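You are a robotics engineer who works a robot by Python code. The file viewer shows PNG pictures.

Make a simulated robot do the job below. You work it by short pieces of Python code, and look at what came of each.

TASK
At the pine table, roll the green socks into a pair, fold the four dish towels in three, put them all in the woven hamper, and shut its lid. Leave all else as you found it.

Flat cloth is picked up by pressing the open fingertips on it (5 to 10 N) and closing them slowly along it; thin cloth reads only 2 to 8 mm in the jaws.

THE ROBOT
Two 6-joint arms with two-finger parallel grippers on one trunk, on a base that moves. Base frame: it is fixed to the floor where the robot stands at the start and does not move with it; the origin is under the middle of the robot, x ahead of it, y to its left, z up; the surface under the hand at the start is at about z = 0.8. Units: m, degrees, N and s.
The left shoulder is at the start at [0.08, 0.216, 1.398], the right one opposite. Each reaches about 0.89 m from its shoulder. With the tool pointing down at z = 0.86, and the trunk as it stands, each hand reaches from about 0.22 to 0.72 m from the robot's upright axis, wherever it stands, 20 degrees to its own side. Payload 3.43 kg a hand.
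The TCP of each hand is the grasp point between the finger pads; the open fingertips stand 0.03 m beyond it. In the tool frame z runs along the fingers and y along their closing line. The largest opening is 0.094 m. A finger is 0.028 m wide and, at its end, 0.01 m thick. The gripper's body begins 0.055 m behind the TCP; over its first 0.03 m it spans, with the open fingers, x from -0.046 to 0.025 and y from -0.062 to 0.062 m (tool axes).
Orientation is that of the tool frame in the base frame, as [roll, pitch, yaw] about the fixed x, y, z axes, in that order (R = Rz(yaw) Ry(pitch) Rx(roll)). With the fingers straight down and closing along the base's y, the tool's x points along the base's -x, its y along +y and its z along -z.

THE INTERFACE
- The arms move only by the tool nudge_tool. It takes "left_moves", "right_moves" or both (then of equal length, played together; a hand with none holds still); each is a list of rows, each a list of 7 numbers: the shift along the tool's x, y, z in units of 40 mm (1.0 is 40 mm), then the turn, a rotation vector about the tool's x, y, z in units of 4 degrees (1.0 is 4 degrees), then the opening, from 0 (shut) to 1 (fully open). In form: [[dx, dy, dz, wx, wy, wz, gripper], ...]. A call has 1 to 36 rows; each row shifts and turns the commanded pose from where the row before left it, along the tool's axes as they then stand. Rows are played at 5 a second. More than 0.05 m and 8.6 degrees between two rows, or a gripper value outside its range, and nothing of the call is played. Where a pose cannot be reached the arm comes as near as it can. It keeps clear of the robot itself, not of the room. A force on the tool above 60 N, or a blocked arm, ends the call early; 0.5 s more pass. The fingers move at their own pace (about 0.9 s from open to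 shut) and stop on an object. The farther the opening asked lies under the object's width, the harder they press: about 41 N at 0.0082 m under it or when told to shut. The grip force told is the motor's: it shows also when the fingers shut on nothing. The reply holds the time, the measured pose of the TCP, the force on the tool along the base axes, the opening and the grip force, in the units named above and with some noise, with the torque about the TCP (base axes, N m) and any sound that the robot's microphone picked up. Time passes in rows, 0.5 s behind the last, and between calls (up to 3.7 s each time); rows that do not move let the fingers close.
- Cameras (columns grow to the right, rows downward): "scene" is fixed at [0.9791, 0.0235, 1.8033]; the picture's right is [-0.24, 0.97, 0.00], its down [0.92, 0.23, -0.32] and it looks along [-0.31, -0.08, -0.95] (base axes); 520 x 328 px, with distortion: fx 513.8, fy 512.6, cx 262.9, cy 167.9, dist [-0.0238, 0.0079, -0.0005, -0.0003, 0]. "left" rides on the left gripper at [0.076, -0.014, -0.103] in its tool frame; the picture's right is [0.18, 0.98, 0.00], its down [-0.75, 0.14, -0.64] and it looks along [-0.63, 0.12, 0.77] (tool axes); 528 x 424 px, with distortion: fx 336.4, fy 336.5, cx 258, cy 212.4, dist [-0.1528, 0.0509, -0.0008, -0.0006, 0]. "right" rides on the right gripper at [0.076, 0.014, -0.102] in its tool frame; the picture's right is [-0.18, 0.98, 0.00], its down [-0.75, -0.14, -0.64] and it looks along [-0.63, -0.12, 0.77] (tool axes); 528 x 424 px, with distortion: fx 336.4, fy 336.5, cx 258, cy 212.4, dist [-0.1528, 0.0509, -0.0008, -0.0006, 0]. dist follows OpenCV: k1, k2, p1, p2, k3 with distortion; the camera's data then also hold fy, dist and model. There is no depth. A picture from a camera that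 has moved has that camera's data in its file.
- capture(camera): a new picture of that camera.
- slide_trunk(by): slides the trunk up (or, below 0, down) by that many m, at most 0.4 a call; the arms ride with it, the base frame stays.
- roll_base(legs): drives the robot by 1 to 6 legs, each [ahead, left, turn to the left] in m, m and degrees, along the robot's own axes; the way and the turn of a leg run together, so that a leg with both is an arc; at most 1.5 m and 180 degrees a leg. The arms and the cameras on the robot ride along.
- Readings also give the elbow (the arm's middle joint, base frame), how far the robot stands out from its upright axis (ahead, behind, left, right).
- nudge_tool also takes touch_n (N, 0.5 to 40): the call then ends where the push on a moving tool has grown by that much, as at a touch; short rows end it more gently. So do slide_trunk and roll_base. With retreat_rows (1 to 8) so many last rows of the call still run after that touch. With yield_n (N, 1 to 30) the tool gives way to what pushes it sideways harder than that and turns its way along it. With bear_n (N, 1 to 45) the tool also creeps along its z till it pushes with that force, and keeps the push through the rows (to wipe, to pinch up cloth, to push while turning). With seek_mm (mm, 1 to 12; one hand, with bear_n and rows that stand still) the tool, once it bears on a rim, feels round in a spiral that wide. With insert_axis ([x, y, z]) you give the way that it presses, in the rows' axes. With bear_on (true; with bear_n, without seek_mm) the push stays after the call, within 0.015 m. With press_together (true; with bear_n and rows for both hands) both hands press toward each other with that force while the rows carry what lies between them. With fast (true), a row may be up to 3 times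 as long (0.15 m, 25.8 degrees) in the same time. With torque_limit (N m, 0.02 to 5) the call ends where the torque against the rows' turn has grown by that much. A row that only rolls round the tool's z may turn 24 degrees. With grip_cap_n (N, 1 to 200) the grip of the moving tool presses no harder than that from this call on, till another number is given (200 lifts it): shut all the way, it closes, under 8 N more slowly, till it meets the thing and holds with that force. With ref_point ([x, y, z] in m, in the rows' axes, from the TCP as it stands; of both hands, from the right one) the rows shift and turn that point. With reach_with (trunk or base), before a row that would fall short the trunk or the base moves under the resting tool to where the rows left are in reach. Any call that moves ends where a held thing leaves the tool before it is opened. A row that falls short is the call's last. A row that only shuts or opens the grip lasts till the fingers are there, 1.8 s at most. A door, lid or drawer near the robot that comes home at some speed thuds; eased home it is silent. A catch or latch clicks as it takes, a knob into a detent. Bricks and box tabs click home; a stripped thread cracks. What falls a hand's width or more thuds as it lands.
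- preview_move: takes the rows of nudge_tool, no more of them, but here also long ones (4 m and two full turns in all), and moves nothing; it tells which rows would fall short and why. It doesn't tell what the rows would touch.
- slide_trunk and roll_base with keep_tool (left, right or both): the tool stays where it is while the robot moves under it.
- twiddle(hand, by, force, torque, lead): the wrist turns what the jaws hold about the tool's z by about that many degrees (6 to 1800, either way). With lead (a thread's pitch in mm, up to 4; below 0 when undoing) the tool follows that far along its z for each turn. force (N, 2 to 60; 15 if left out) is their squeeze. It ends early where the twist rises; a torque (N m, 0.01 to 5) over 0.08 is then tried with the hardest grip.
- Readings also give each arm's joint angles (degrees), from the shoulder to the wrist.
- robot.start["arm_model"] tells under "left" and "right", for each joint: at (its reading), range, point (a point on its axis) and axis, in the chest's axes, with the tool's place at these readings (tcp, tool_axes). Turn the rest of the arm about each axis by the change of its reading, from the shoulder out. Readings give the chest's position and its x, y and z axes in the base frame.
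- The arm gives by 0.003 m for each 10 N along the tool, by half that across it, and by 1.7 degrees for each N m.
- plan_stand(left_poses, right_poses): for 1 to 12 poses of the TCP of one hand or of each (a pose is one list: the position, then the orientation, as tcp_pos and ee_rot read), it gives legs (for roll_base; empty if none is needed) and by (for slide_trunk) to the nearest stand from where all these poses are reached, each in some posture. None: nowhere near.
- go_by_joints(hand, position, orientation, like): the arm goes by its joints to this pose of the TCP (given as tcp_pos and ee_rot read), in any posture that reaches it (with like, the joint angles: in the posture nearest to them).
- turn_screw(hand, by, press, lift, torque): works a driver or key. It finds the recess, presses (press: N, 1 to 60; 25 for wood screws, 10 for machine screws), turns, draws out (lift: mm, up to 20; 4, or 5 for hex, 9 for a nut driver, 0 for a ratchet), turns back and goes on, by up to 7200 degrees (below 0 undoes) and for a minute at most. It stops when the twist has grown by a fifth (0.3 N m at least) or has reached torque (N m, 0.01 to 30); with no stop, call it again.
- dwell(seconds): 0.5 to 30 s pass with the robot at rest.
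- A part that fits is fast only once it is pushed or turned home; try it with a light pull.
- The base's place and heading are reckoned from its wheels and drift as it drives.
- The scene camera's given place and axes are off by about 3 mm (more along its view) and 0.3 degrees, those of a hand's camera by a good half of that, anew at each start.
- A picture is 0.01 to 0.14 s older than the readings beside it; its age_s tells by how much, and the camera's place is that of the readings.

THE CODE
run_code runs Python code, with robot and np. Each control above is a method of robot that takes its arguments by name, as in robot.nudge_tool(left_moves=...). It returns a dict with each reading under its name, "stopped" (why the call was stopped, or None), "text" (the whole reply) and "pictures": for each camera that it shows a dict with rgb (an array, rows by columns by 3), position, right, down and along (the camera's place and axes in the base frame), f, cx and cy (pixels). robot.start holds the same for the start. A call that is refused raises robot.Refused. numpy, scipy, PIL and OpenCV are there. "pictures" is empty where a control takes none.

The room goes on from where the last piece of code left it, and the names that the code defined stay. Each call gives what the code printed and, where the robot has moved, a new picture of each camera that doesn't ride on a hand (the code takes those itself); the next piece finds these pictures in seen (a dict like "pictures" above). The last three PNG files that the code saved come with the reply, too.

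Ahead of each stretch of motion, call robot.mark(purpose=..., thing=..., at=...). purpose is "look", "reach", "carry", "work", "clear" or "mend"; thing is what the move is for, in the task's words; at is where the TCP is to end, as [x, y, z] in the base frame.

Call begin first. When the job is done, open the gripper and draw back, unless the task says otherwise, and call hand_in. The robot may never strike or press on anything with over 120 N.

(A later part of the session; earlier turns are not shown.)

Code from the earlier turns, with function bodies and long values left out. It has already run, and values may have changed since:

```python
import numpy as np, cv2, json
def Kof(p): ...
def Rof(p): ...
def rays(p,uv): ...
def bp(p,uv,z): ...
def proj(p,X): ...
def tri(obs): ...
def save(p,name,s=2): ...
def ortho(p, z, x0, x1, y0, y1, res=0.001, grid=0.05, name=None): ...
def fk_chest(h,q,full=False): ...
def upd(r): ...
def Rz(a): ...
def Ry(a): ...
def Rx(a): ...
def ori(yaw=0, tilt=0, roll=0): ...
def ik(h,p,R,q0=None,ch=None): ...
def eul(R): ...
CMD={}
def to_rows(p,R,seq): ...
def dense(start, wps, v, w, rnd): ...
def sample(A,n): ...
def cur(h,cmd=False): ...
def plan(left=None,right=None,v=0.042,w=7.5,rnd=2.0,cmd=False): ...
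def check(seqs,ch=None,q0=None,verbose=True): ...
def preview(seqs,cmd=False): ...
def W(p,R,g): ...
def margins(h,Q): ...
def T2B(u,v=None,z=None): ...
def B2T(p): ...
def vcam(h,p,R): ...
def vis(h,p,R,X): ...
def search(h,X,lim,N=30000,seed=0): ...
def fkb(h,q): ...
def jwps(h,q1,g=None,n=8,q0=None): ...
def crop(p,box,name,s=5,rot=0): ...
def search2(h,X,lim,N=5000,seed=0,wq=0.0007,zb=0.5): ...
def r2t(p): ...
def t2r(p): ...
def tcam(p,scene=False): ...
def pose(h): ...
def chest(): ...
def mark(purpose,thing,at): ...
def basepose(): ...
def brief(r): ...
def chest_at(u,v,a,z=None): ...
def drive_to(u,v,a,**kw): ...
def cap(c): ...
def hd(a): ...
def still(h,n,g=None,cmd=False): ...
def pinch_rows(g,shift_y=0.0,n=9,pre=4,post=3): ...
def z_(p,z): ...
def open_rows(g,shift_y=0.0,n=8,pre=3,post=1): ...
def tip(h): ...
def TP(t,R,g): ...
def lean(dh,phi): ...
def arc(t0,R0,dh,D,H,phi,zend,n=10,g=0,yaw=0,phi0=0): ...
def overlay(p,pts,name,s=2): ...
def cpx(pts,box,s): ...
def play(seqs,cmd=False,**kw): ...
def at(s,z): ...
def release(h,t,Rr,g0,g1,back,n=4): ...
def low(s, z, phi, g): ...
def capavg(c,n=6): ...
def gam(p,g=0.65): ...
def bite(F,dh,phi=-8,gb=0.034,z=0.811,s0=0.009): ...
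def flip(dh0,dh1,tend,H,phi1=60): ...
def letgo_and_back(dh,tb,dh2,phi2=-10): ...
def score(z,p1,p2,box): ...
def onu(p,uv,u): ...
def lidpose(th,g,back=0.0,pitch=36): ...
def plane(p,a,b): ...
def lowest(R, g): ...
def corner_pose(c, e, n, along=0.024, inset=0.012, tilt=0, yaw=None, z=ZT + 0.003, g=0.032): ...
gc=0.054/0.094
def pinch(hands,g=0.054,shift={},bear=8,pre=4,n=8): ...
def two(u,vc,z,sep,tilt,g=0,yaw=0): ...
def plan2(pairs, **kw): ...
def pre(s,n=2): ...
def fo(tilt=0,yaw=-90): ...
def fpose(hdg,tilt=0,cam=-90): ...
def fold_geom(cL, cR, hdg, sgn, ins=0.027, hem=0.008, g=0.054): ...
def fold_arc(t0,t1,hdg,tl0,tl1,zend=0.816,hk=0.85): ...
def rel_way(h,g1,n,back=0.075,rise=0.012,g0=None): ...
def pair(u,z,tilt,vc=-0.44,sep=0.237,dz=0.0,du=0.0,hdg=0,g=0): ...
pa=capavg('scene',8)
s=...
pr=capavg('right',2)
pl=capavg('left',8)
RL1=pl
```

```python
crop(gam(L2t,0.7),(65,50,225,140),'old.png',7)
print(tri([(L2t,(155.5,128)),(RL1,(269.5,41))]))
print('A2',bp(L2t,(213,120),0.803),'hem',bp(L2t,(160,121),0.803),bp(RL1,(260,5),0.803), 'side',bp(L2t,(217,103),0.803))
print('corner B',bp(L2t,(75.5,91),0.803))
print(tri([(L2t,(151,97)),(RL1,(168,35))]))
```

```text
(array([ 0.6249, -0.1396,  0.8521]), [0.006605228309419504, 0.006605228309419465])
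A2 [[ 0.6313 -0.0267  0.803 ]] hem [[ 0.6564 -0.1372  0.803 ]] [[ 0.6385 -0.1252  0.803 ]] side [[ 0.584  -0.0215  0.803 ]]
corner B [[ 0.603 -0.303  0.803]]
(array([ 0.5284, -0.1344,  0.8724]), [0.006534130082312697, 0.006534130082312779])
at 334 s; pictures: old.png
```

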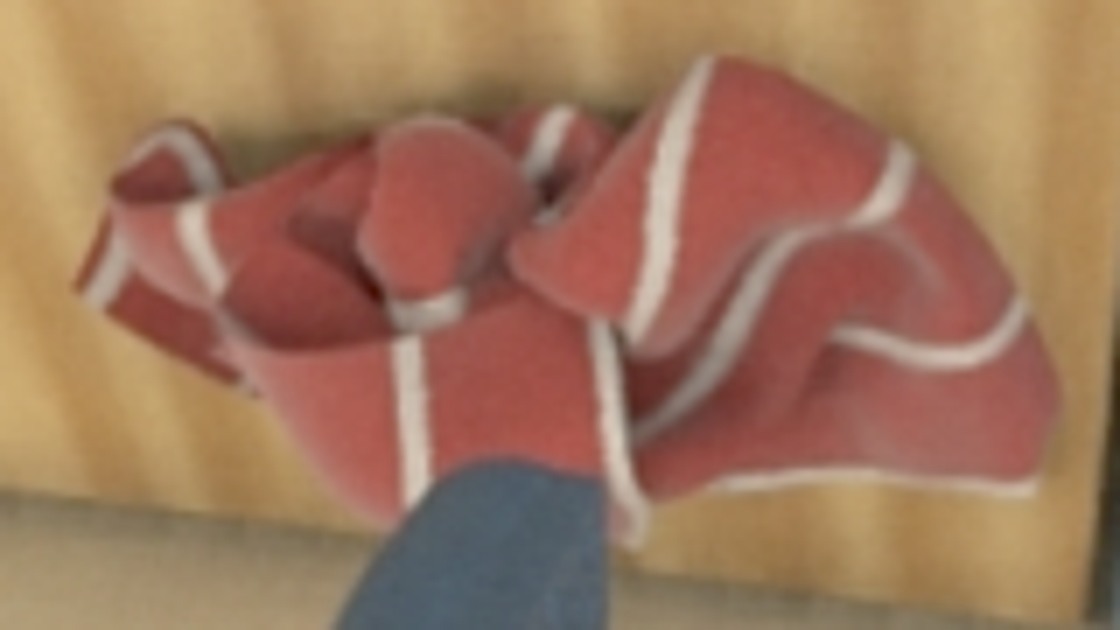

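```python
for zc in (1.30,1.32):
  ch=chest_at(*basepose(),zc); print(zc)
  for t_,R_ in [([0.61,-0.06,0.808],ori(0,30)),([0.61,-0.06,0.808],ori(0,35)),([0.45,-0.15,1.2],ori(0,50)),([0.45,-0.15,1.25],ori(0,55))]:
    q,e=ik('left',*TP(t_,R_,0)[:2],[0,40,0,60,0,-80,10],ch); print(t_,round(e,4),q.round())
mark('reach','red dish towel',[0.595,-0.06,0.835])
r=upd(robot.slide_trunk(by=-0.07)); CMD.clear()
s=plan(left=[TP([0.56,-0.09,0.935],ori(-30,32),gc),TP([0.575,-0.06,0.905],ori(0,30),gc)],v=0.03); check(s)
r=play(s)
pl=capavg('left',4); save(gam(pl,0.7),'l.png',2); RL2=pl
ortho(gam(pl,0.7),0.803,0.50,0.70,-0.20,0.05,0.00025,0.02,'o.png')
```

```text
1.3
[0.61, -0.06, 0.808] 0.0177 [  8.  59.   0.  12.  -1. -39.   3.]
[0.61, -0.06, 0.808] 0.0084 [  8.  58.   0.  12.  -2. -35.   3.]
[0.45, -0.15, 1.2] 0.0 [  -5.   45.    0.  113.  -12. -109.    6.]
[0.45, -0.15, 1.25] 0.0 [  -6.   49.    0.  115.  -13. -109.    4.]
1.32
[0.61, -0.06, 0.808] 0.0253 [  8.  58.   0.  12.  -1. -37.   3.]
[0.61, -0.06, 0.808] 0.0166 [  8.  57.   0.  12.  -2. -32.   3.]
[0.45, -0.15, 1.2] 0.0 [  -5.   42.    0.  114.  -12. -107.    6.]
[0.45, -0.15, 1.25] 0.0 [  -6.   46.    0.  116.  -13. -107.    5.]
left 15 rows; worst err 0.0000 at 11 qmin [ -2.  41.   0.  54.  -6. -82. -77.] qmax [ 10.  47.   0.  70.  15. -71.   2.] end [  8.  47.   0.  54.  -1. -71.   2.]
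t 339.3 stopped: None
  left [ 0.5599 -0.06    0.93  ] z [ 0.5   0.   -0.86] y [0. 1. 0.] F [-0.1 -1.6  1.7] gap 0.0528 gf 0.1 q [8, 47, 0, 55, -1, -71, 2]
  right [ 0.3467 -0.4989  0.9567] z [ 0.42 -0.   -0.91] y [0.91 0.   0.42] F [ 0.8 -0.5 -0.2] gap 0.0539 gf 0.0 q [-6, 27, 0, 96, 2, -99, 86]
  base [-0.265 -0.238 -9.7  ] chest z 1.3027
at 339 s; pictures: scene, l.png, o.png
```

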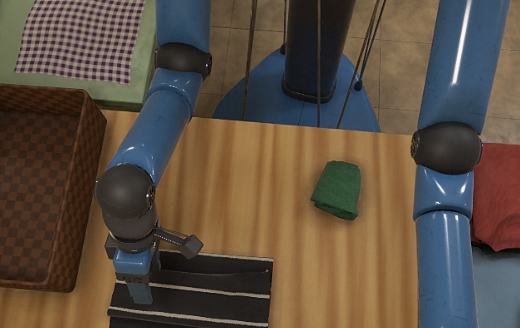

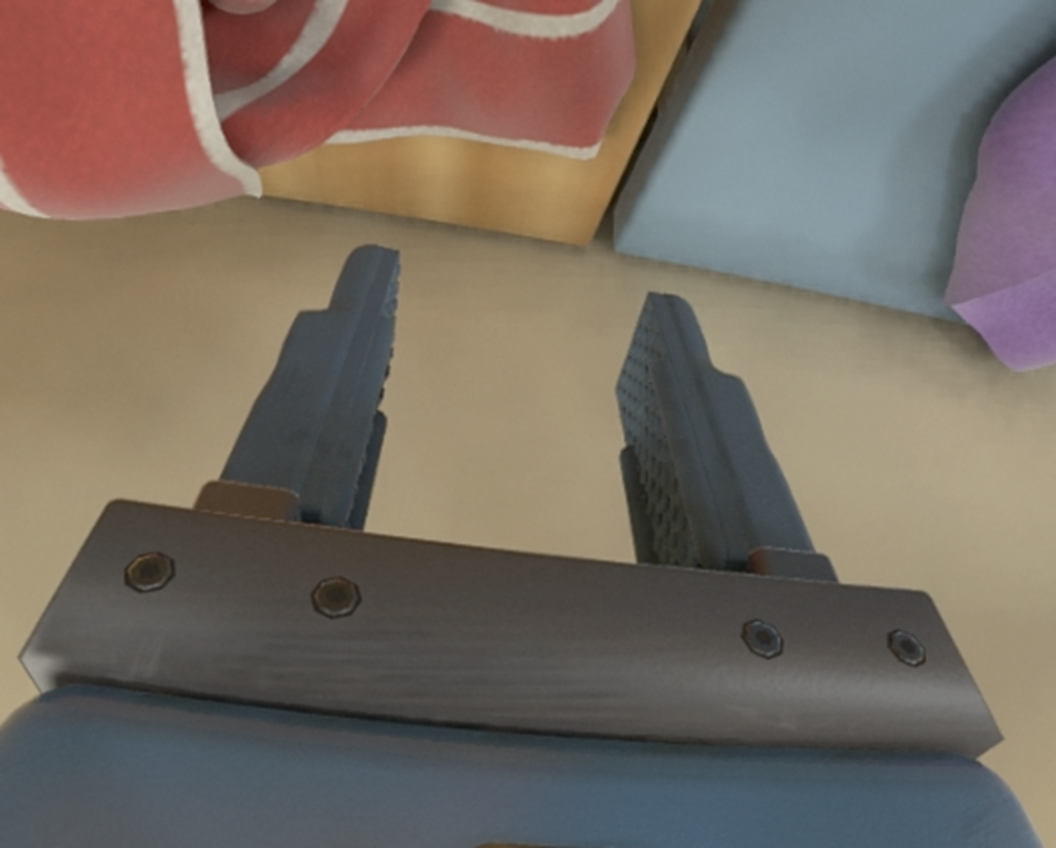

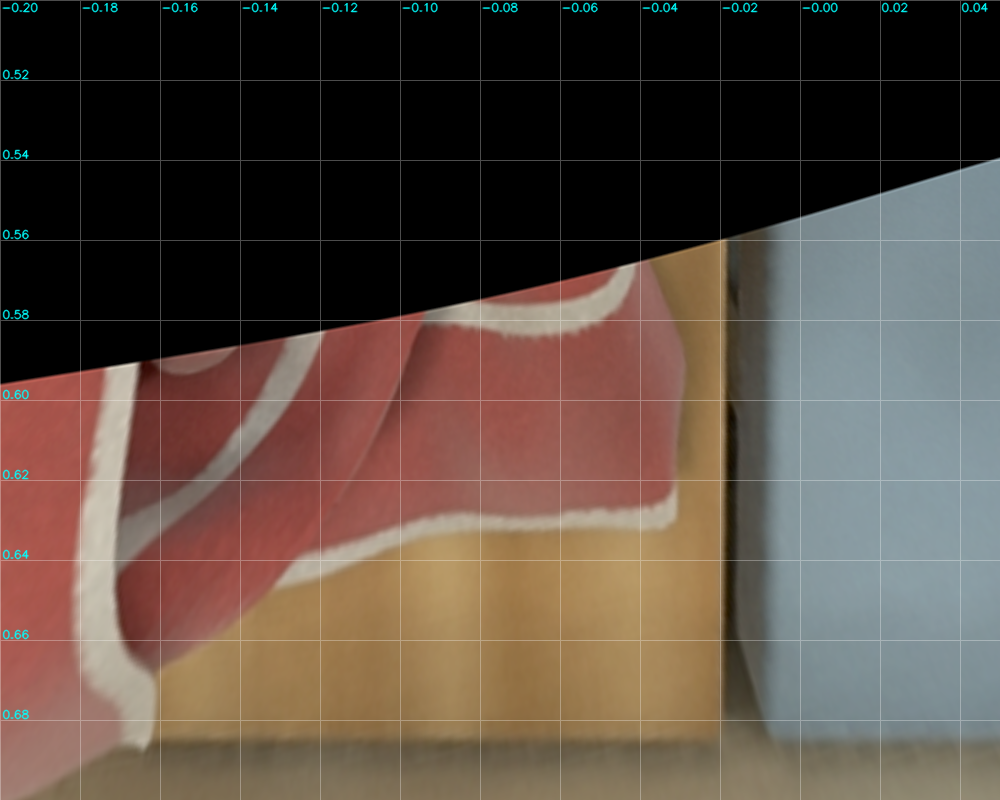

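```python
r=upd(robot.slide_trunk(by=-0.045)); CMD.clear()
Rr=ori(0,33)
s=plan(left=[TP([0.612,-0.066,0.835],Rr,gc),TP([0.619,-0.068,0.811],Rr,gc)],v=0.018,rnd=1); check(s)
r=play(s)
pl=cap('left'); save(gam(pl,0.7),'l.png',2)
```

```text
left 5 rows; worst err 0.0054 at 4 qmin [  7.  48.   0.  12.  -2. -68.   2.] qmax [  8.  63.   0.  51.  -1. -41.   4.] end [  7.  63.   0.  12.  -2. -41.   4.]
left hand would fall short: row 5 (row 5: the arm is stretched; short by 0.008 m and 0.0 degrees; the last pose is in reach with the trunk moved by -0.05 m; with reach_with the robot looks for a place from which the rows are in reach)
Traceback (most recent call last):
  File "code121", line 4, in <module>
    r=play(s)
  File "code38", line 6, in play
    if 'every row is in reach' not in t and not kw.get('force'): print(t); raise RuntimeError('preview')
                                                                           ^^^^^^^^^^^^^^^^^^^^^^^^^^^^^
RuntimeError: preview
at 340 s; pictures: scene
```

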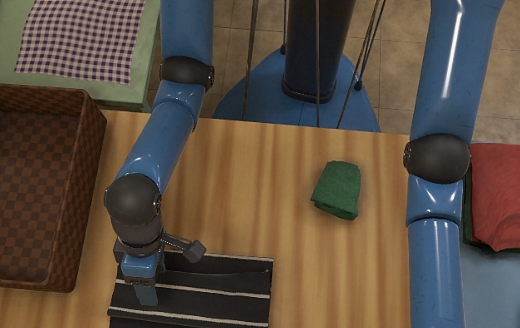

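```python
print(tip('right'),tip('left'))
Rr=ori(0,40)
s=plan(left=[TP([0.608,-0.066,0.838],Rr,gc),TP([0.617,-0.068,0.813],Rr,gc)],right=[TP([0.37,-0.48,0.93],fpose(0,30),gc)],v=0.018,rnd=1); check(s)
print(ik('left',*TP([0.617,-0.068,0.806],Rr,0)[:2]))
r=play(s)
pl=cap('left'); save(gam(pl,0.7),'l.png',2)
```

```text
[ 0.359  -0.4993  0.8853] [ 0.575  -0.0602  0.8597]
left 5 rows; worst err 0.0000 at 1 qmin [  7.  47.   0.  33.  -2. -67.   2.] qmax [  8.  51.   0.  53.  -1. -45.   4.] end [  7.  51.   0.  33.  -2. -45.   4.]
right 5 rows; worst err 0.0000 at 0 qmin [  -8.   28.    0.   97.    1. -100.   87.] qmax [ -6.  29.   0. 100.   2. -99.  89.] end [  -8.   29.    0.  100.    1. -100.   89.]
(array([  7.0817,  51.9605,   0.    ,  30.4643,  -2.4895, -42.5075,   3.8301]), np.float64(3.375219068455232e-13))
t 341.9 stopped: None
  left [ 0.5977 -0.0681  0.836 ] z [ 0.64  0.   -0.77] y [-0.  1.  0.] F [ 0.2 -1.9 -0.1] gap 0.0528 gf 0.0 q [7, 51, 0, 34, -3, -45, 4]
  right [ 0.3552 -0.4792  0.9556] z [ 0.51 -0.   -0.86] y [0.86 0.   0.51] F [ 0.2 -2.8 -1.7] gap 0.0539 gf 0.1 q [-8, 29, 0, 101, 1, -99, 88]
  base [-0.265 -0.238 -9.7  ] chest z 1.2583
at 342 s; pictures: scene, l.png
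```

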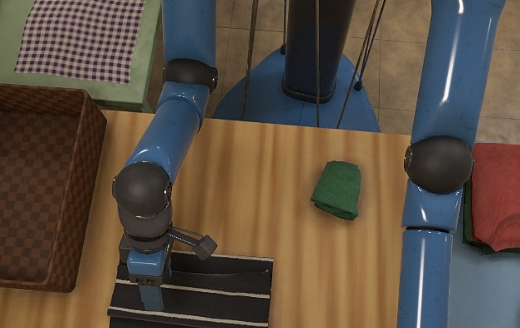

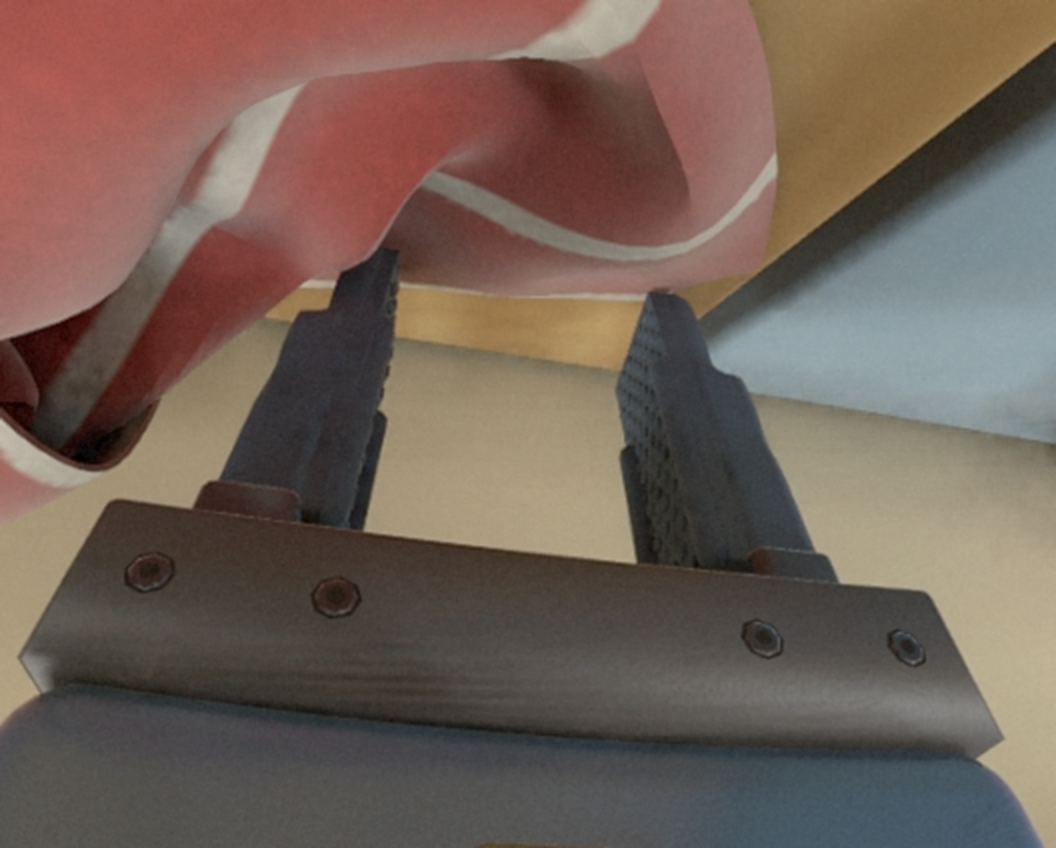

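```python
r=pinch(['left'],shift={'left':0.0},bear=7,pre=4)
pl=cap('left'); save(gam(pl,0.7),'l.png',2)
```

```text
t 346.0 stopped: None
  left [ 0.6046 -0.0674  0.8341] z [ 0.65  0.   -0.76] y [-0.01  1.   -0.  ] F [-1.2 -3.   9.3] gap 0.0023 gf 41.2 q [7, 56, 0, 24, -3, -39, 4]
  right [ 0.3534 -0.4797  0.9563] z [ 0.51 -0.   -0.86] y [0.86 0.   0.51] F [ 0.4 -2.3 -1.4] gap 0.0539 gf 0.0 q [-8, 29, 0, 101, 1, -99, 88]
  base [-0.265 -0.238 -9.7  ] chest z 1.2583
at 346 s; pictures: scene, l.png
```

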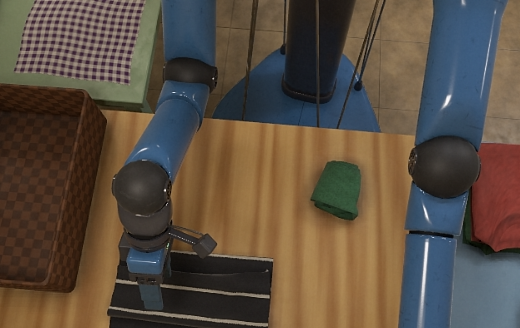

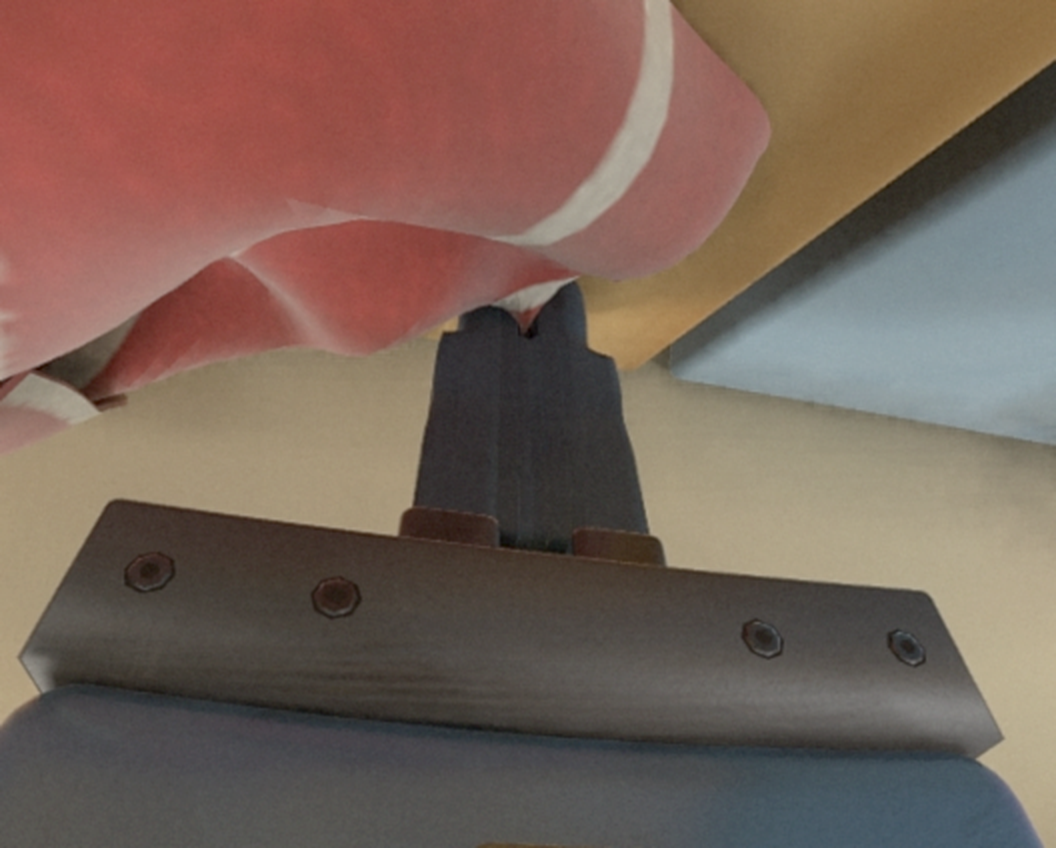

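```python
mark('carry','red dish towel',[0.45,-0.15,1.26])
s=plan(left=[TP([0.60,-0.08,0.87],ori(0,42),0)],v=0.025,rnd=1); r=play(s,quiet=True)
r=upd(robot.slide_trunk(by=0.14)); CMD.clear()
s=plan(left=[TP([0.55,-0.12,1.12],ori(0,46),0),TP([0.47,-0.15,1.24],ori(0,50),0)],right=[TP([0.32,-0.36,1.02],ori(50,65),0.7)],v=0.03); check(s)
r=play(s)
ps=cap('scene'); pl=cap('left'); pr=cap('right'); save(gam(pl,0.7),'l.png',2); save(gam(pr,0.7),'r.png',2); save(gam(ps,0.7),'s.png',2)
```

```text
left 20 rows; worst err 0.0000 at 19 qmin [ -4.  37.   0.  57. -11. -99.   5.] qmax [  6.  43.   0. 109.  -3. -59.   8.] end [ -4.  39.   0. 109. -11. -99.   7.]
right 20 rows; worst err 0.0000 at 0 qmin [ -9.   8.   0. 100.   1. -98. -57.] qmax [ -2.  28.   0. 111.  54. -64.  87.] end [ -2.  10.   0. 100.  54. -72. -57.]
t 354.6 stopped: None
  left [ 0.4463 -0.1483  1.2606] z [ 0.77 -0.01 -0.64] y [ 0.01  1.   -0.  ] F [ 1.6 -2.6 -1.5] gap 0.0023 gf 40.8 q [-4, 39, 0, 110, -10, -99, 7]
  right [ 0.3031 -0.3805  1.0339] z [ 0.58  0.69 -0.42] y [-0.76  0.64  0.  ] F [ 1.  -1.3  0.3] gap 0.0658 gf 0.0 q [-2, 10, 0, 100, 54, -72, -57]
  base [-0.265 -0.238 -9.7  ] chest z 1.3985
at 356 s; pictures: scene, l.png, r.png, s.png
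```

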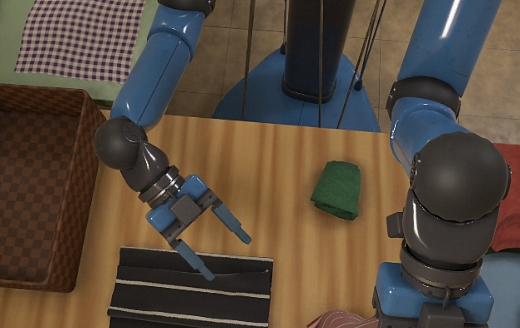

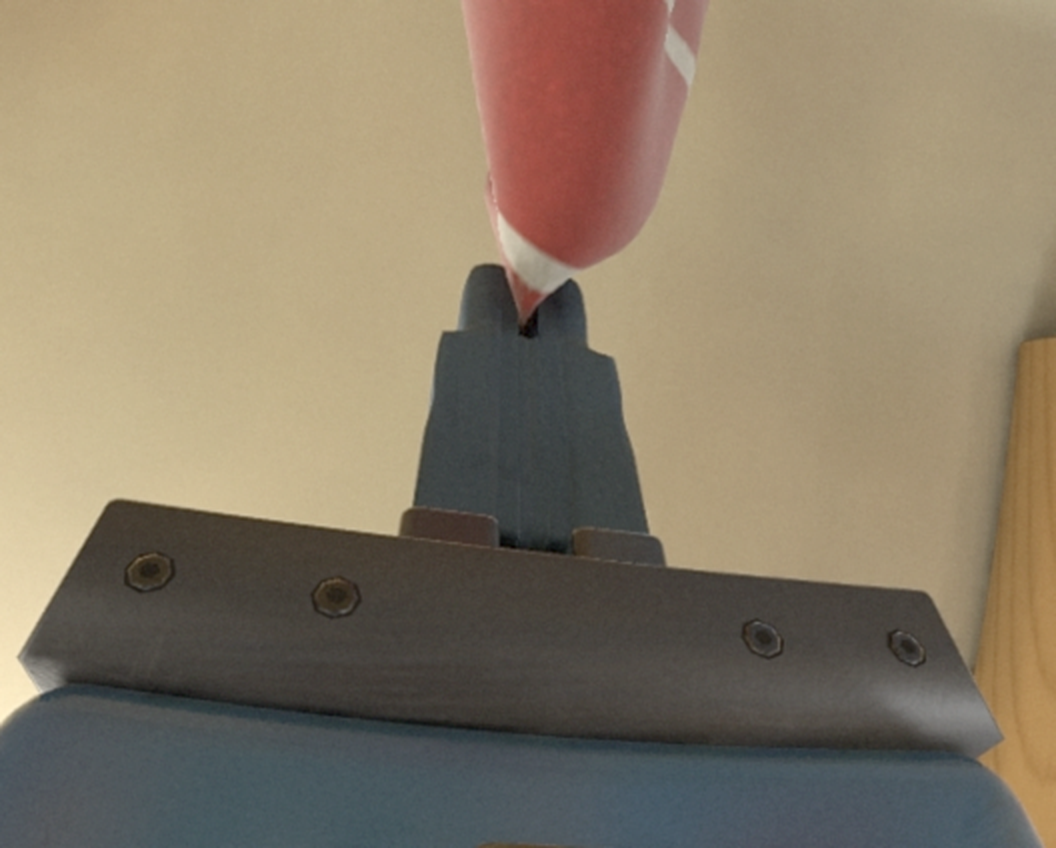

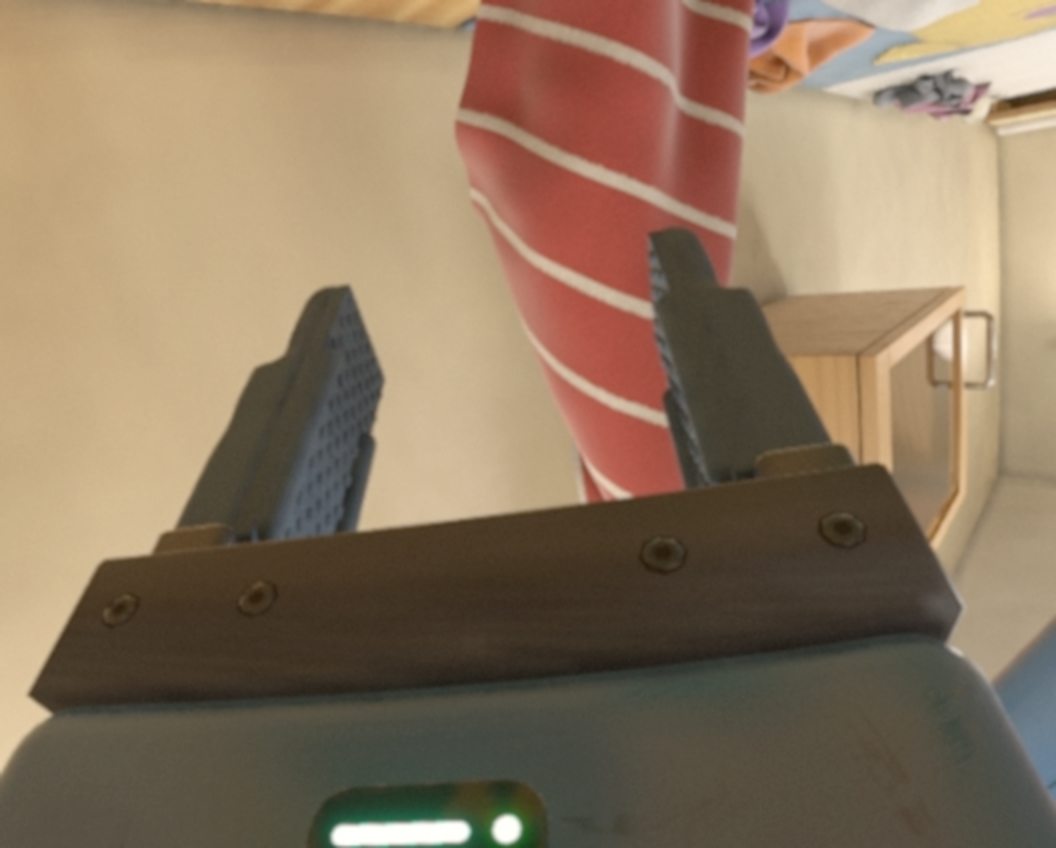

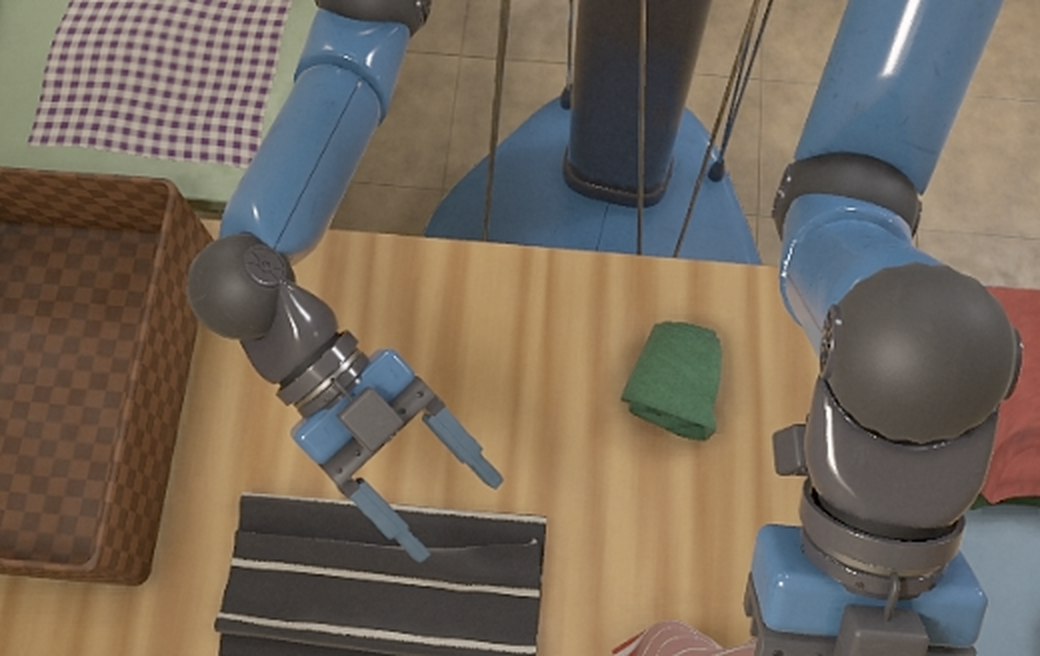

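```python
mark('carry','red dish towel',[0.385,-0.13,1.32])
s=plan(left=[TP([0.44,-0.145,1.285],fpose(-10,53,-30),0),TP([0.41,-0.14,1.30],fpose(-22,56,-90),0)],v=0.02,w=6); check(s)
r=play(s)
r=upd(robot.dwell(seconds=1.0))
ps=cap('scene'); pl=cap('left'); pr=cap('right'); save(gam(pl,0.7),'l.png',2); save(gam(pr,0.7),'r.png',2); save(gam(ps,0.7),'s.png',2)
```

```text
left 20 rows; worst err 0.0000 at 19 qmin [  -4.   38.    0.  110.  -10. -108.  -95.] qmax [  6.  40.   0. 125.  16. -99.   5.] end [   6.   38.    0.  125.   16. -108.  -95.]
t 361.8 stopped: None
  left [ 0.3871 -0.131   1.3164] z [ 0.77 -0.31 -0.56] y [ 0.52 -0.21  0.83] F [ 2.3 -3.2 -2. ] gap 0.0023 gf 41.0 q [6, 38, 0, 125, 15, -108, -95]
  right [ 0.3032 -0.3805  1.034 ] z [ 0.58  0.69 -0.42] y [-0.76  0.64  0.  ] F [ 1.  -1.3  0.5] gap 0.0658 gf 0.1 q [-2, 10, 0, 100, 54, -72, -57]
  base [-0.265 -0.238 -9.7  ] chest z 1.3985
at 365 s; pictures: scene, l.png, r.png, s.png
```

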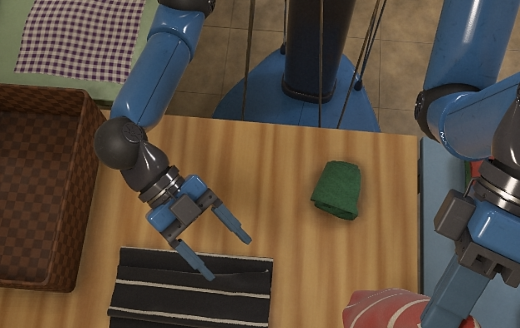

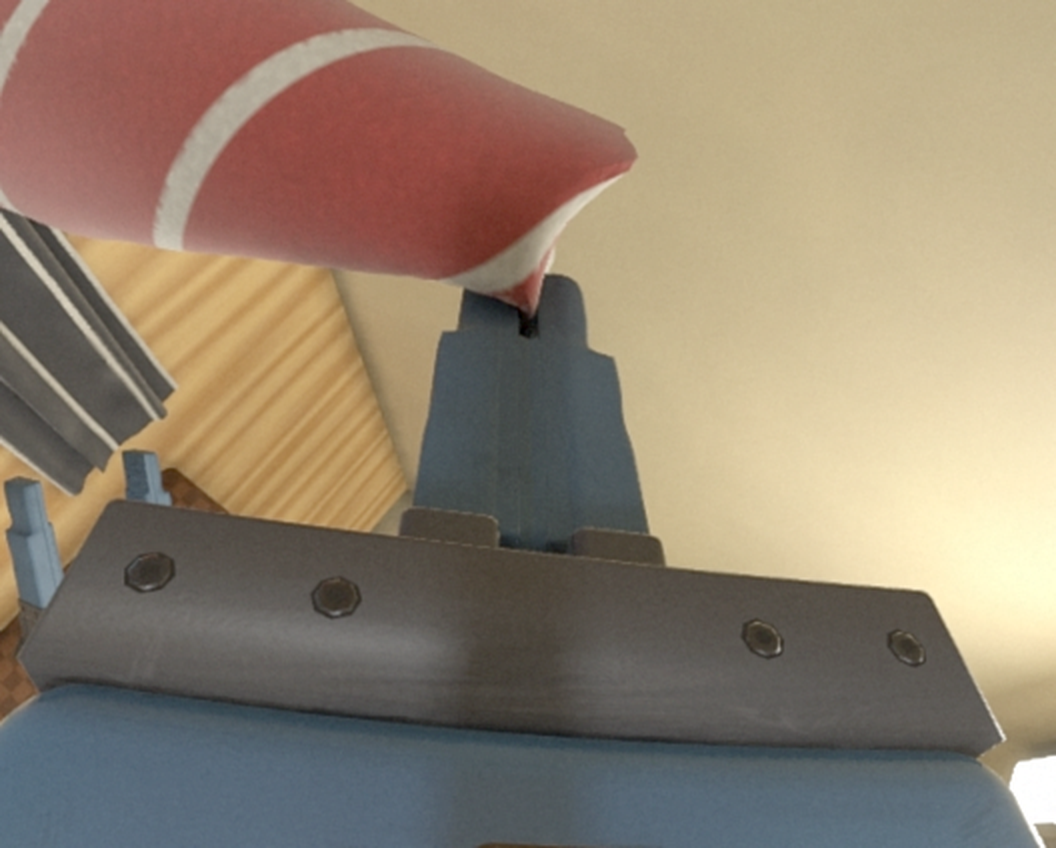

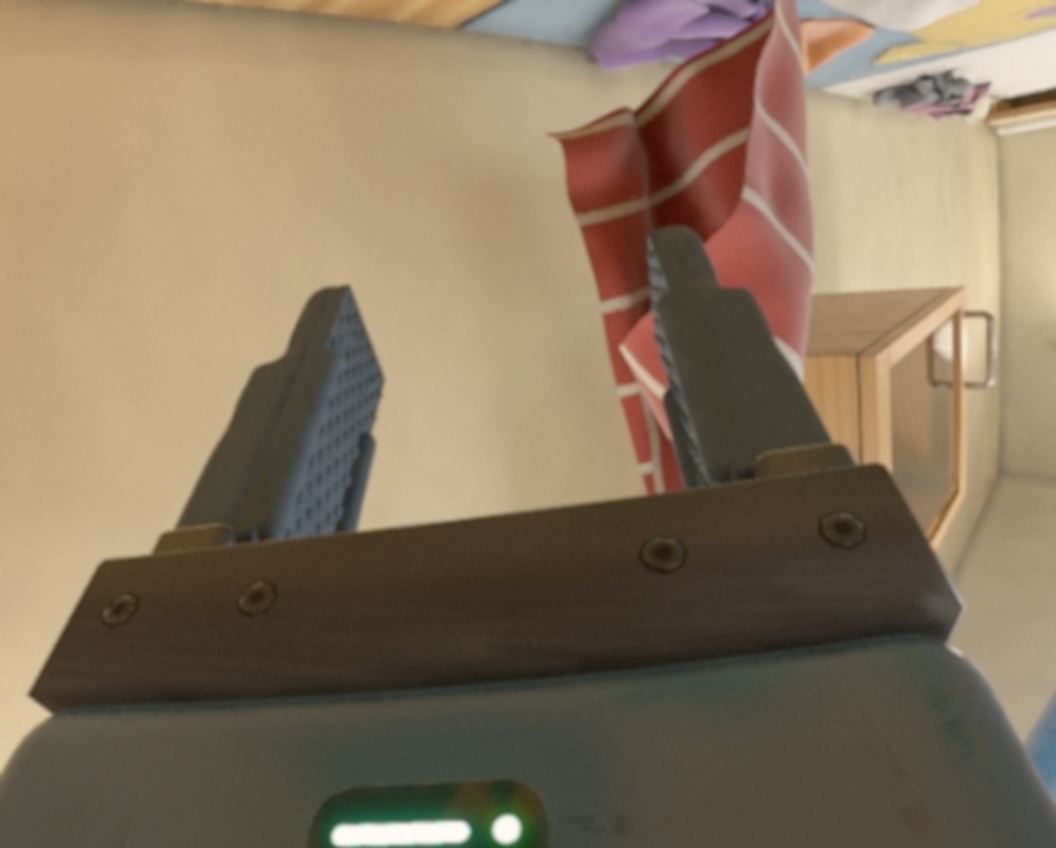

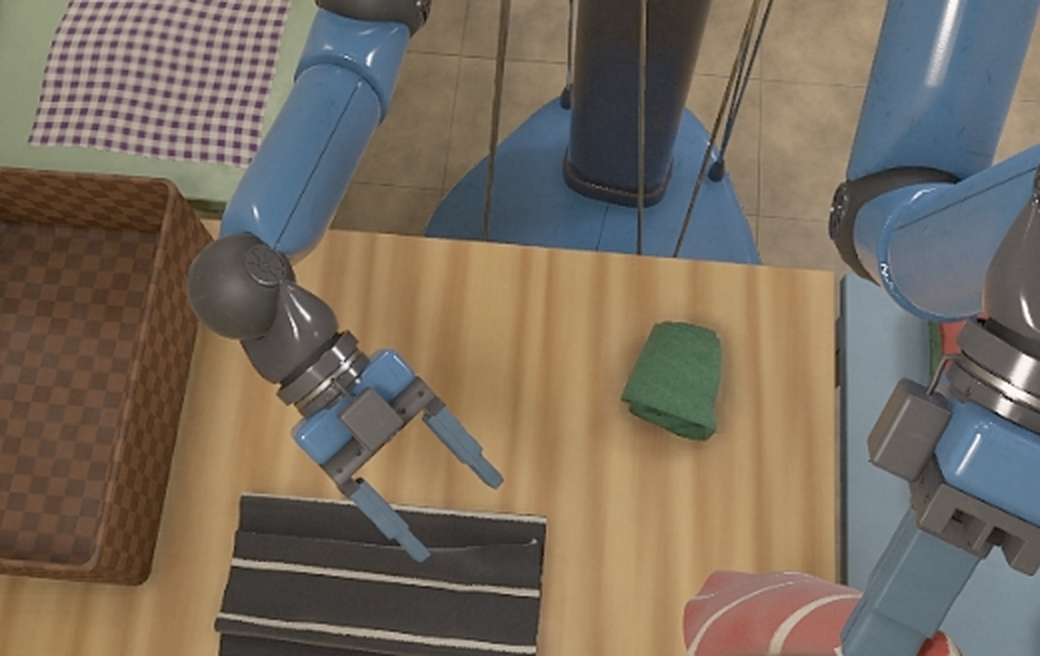

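```python
def ray(p,uv):
    a=bp(p,uv,p['position'][2]+0.1)[0]-p['position']; b=np.array(p['along'])
    a=a/np.linalg.norm(a); return a if a@b>0 else -a
d_=ray(pr,(310,173.5)); 
for k in (0.22,0.26,0.30,0.34):
    X=pr['position']+k*d_; print(k,X,np.linalg.norm(X-tip('left')).round(3))
mark('reach','red dish towel',[0.33,-0.33,1.08])
s=plan(left=[TP([0.35,-0.135,1.30],fpose(-55,58,-90),0)],right=[TP([0.33,-0.32,1.07],ori(75,80),0.7)],v=0.015,w=3.5); check(s)
r=play(s)
r=upd(robot.dwell(seconds=0.8))
ps=cap('scene'); pr=cap('right'); save(gam(pr,0.7),'r.png',2); save(gam(ps,0.7),'s.png',2)
```

```text
0.22 [ 0.3432 -0.294   1.0431] 0.306
0.26 [ 0.3671 -0.2626  1.0495] 0.282
0.3 [ 0.391  -0.2312  1.0559] 0.261
0.34 [ 0.415  -0.1998  1.0623] 0.245
left 12 rows; worst err 0.0000 at 9 qmin [   6.   38.    0.  123.   16. -112. -109.] qmax [  20.   38.    0.  126.   56. -108.  -96.] end [  20.   38.    0.  123.   56. -112. -109.]
right 12 rows; worst err 0.0000 at 9 qmin [ -2.  10.   0.  78.  55. -86. -77.] qmax [ -0.  24.   0.  99.  79. -72. -57.] end [ -1.  24.   0.  78.  79. -86. -77.]
t 368.1 stopped: None
  left [ 0.3352 -0.1151  1.3158] z [ 0.49 -0.69 -0.53] y [ 0.3  -0.44  0.85] F [ 1.8 -2.1 -2.2] gap 0.0023 gf 40.7 q [20, 38, 0, 123, 56, -112, -109]
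  right [ 0.3224 -0.3487  1.0748] z [ 0.25  0.95 -0.17] y [-0.97  0.26  0.  ] F [ 1.3 -0.8  0.5] gap 0.0658 gf 0.1 q [-1, 24, 0, 77, 79, -87, -77]
  base [-0.265 -0.238 -9.7  ] chest z 1.3985
at 370 s; pictures: scene, r.png, s.png
```

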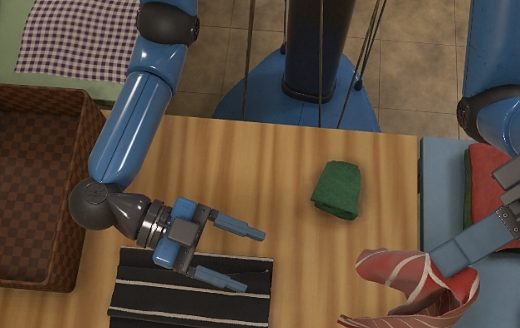

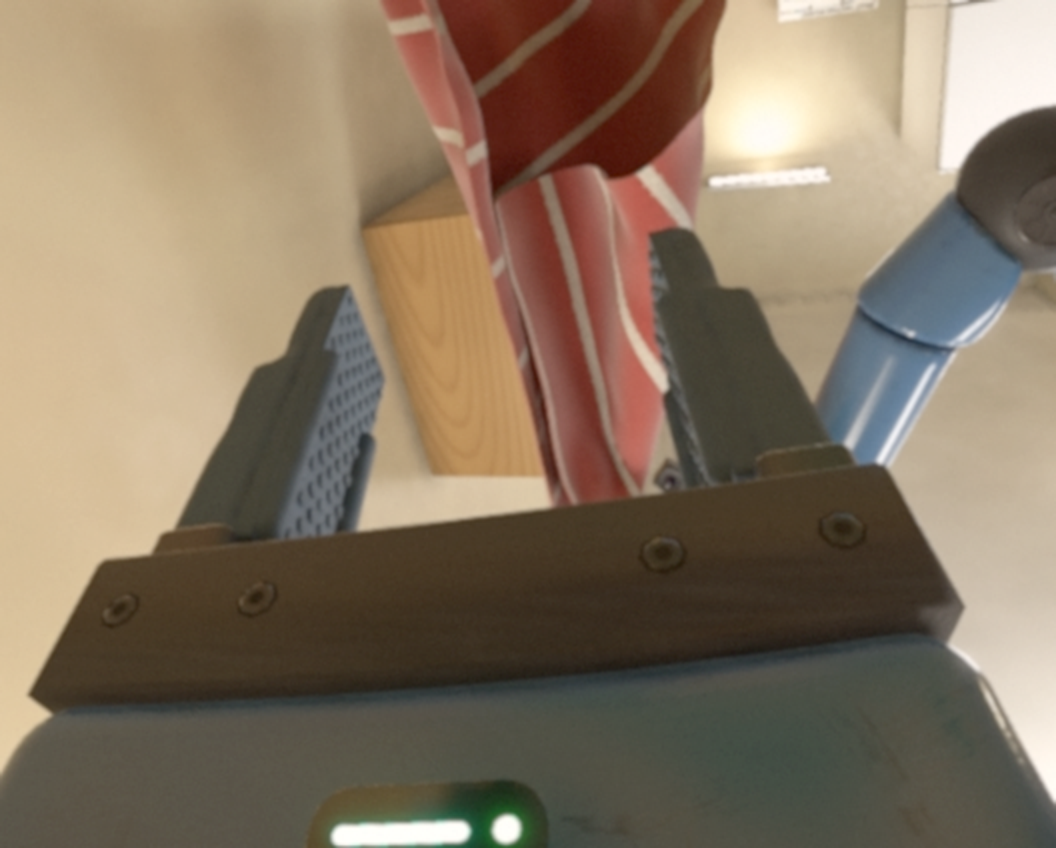

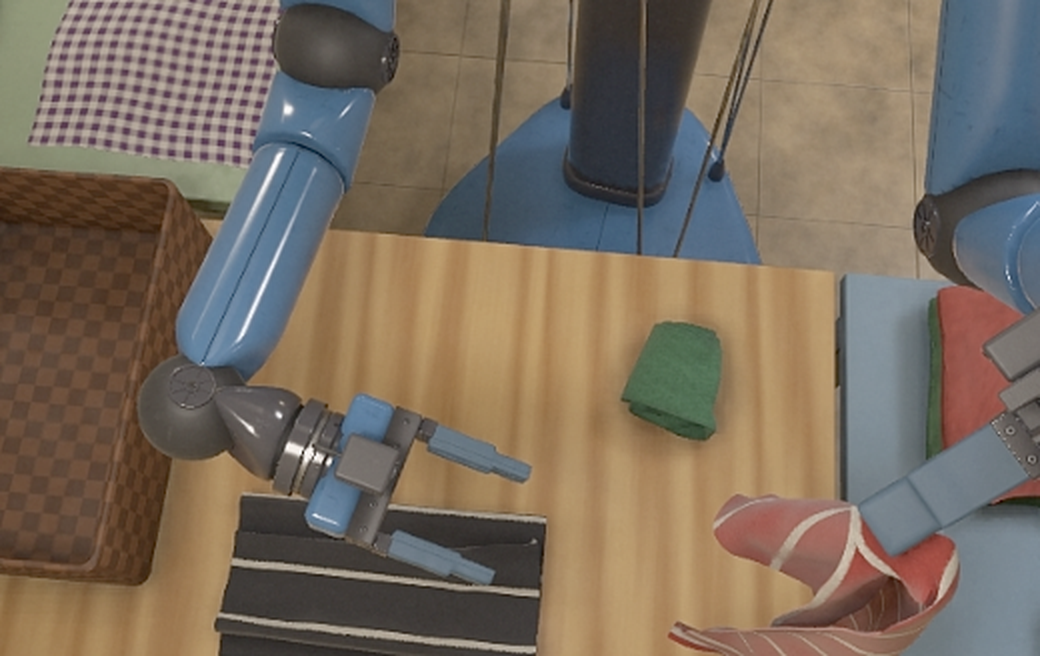

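```python
ps=cap('scene'); pr=cap('right'); crop(gam(pr,0.7),(180,0,380,260),'r.png',4); crop(gam(ps,0.7),(320,225,500,328),'s.png',6)
print(tri([(ps,(386,311)),(pr,(247.5,100))]))
print(tri([(ps,(358,258)),(pr,(300,83))]))
```

```text
(array([ 0.3908, -0.1346,  1.0814]), [0.0075348066342514, 0.0075348066342514185])
(array([ 0.3244, -0.172 ,  1.0669]), [0.01212510602550426, 0.012125106025504276])
at 371 s; pictures: r.png, s.png
```

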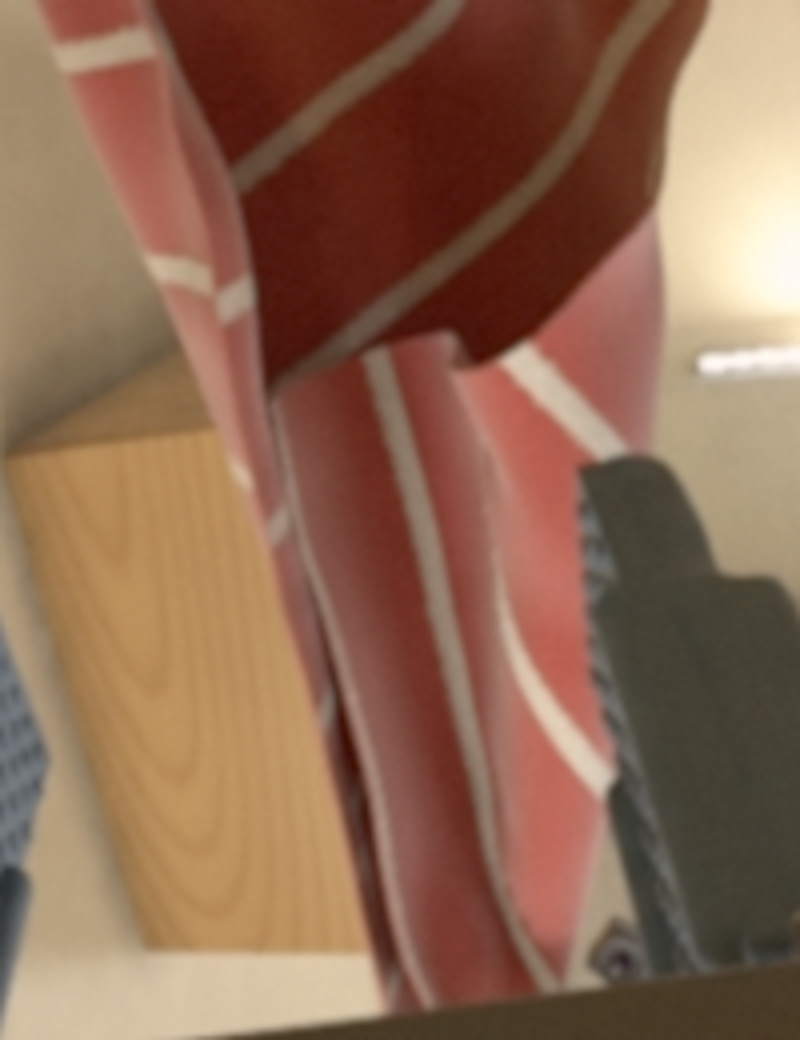

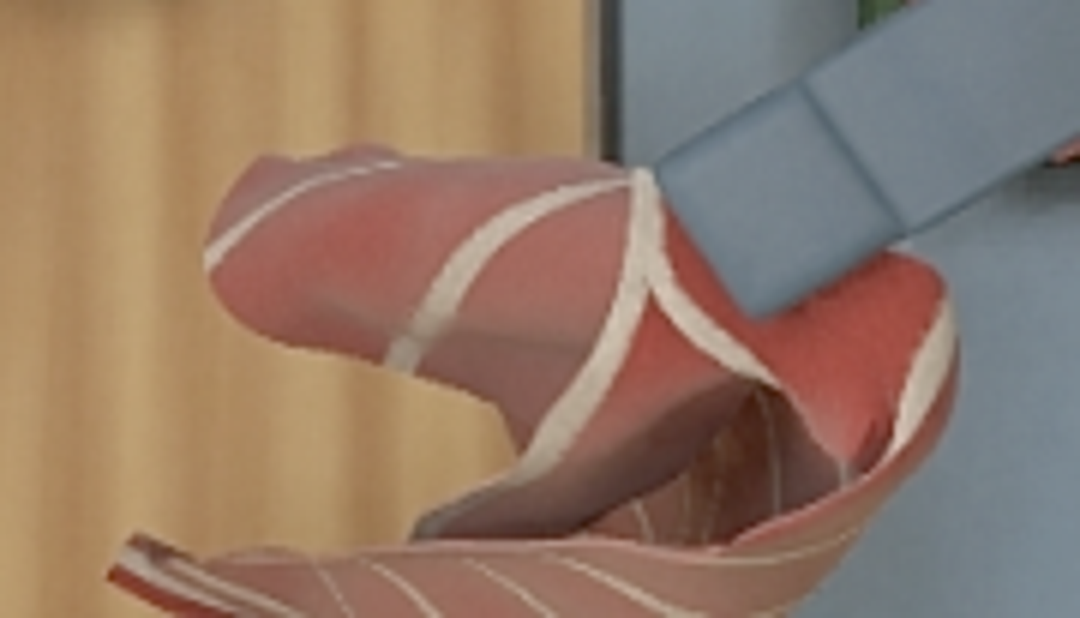

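```python
s=plan(left=[TP([0.365,-0.125,1.295],fpose(-20,58,-88),0)],v=0.015,w=3.0); check(s)
r=play(s,quiet=True)
ps=cap('scene'); pr=cap('right'); save(gam(pr,0.7),'r.png',2); save(gam(ps,0.7),'s.png',2)
```

```text
left 14 rows; worst err 0.0000 at 0 qmin [   7.   33.    0.  123.   15. -112. -108.] qmax [  19.   38.    0.  135.   55. -111.  -92.] end [   7.   33.    0.  135.   15. -111.  -92.]
at 375 s; pictures: scene, r.png, s.png
```

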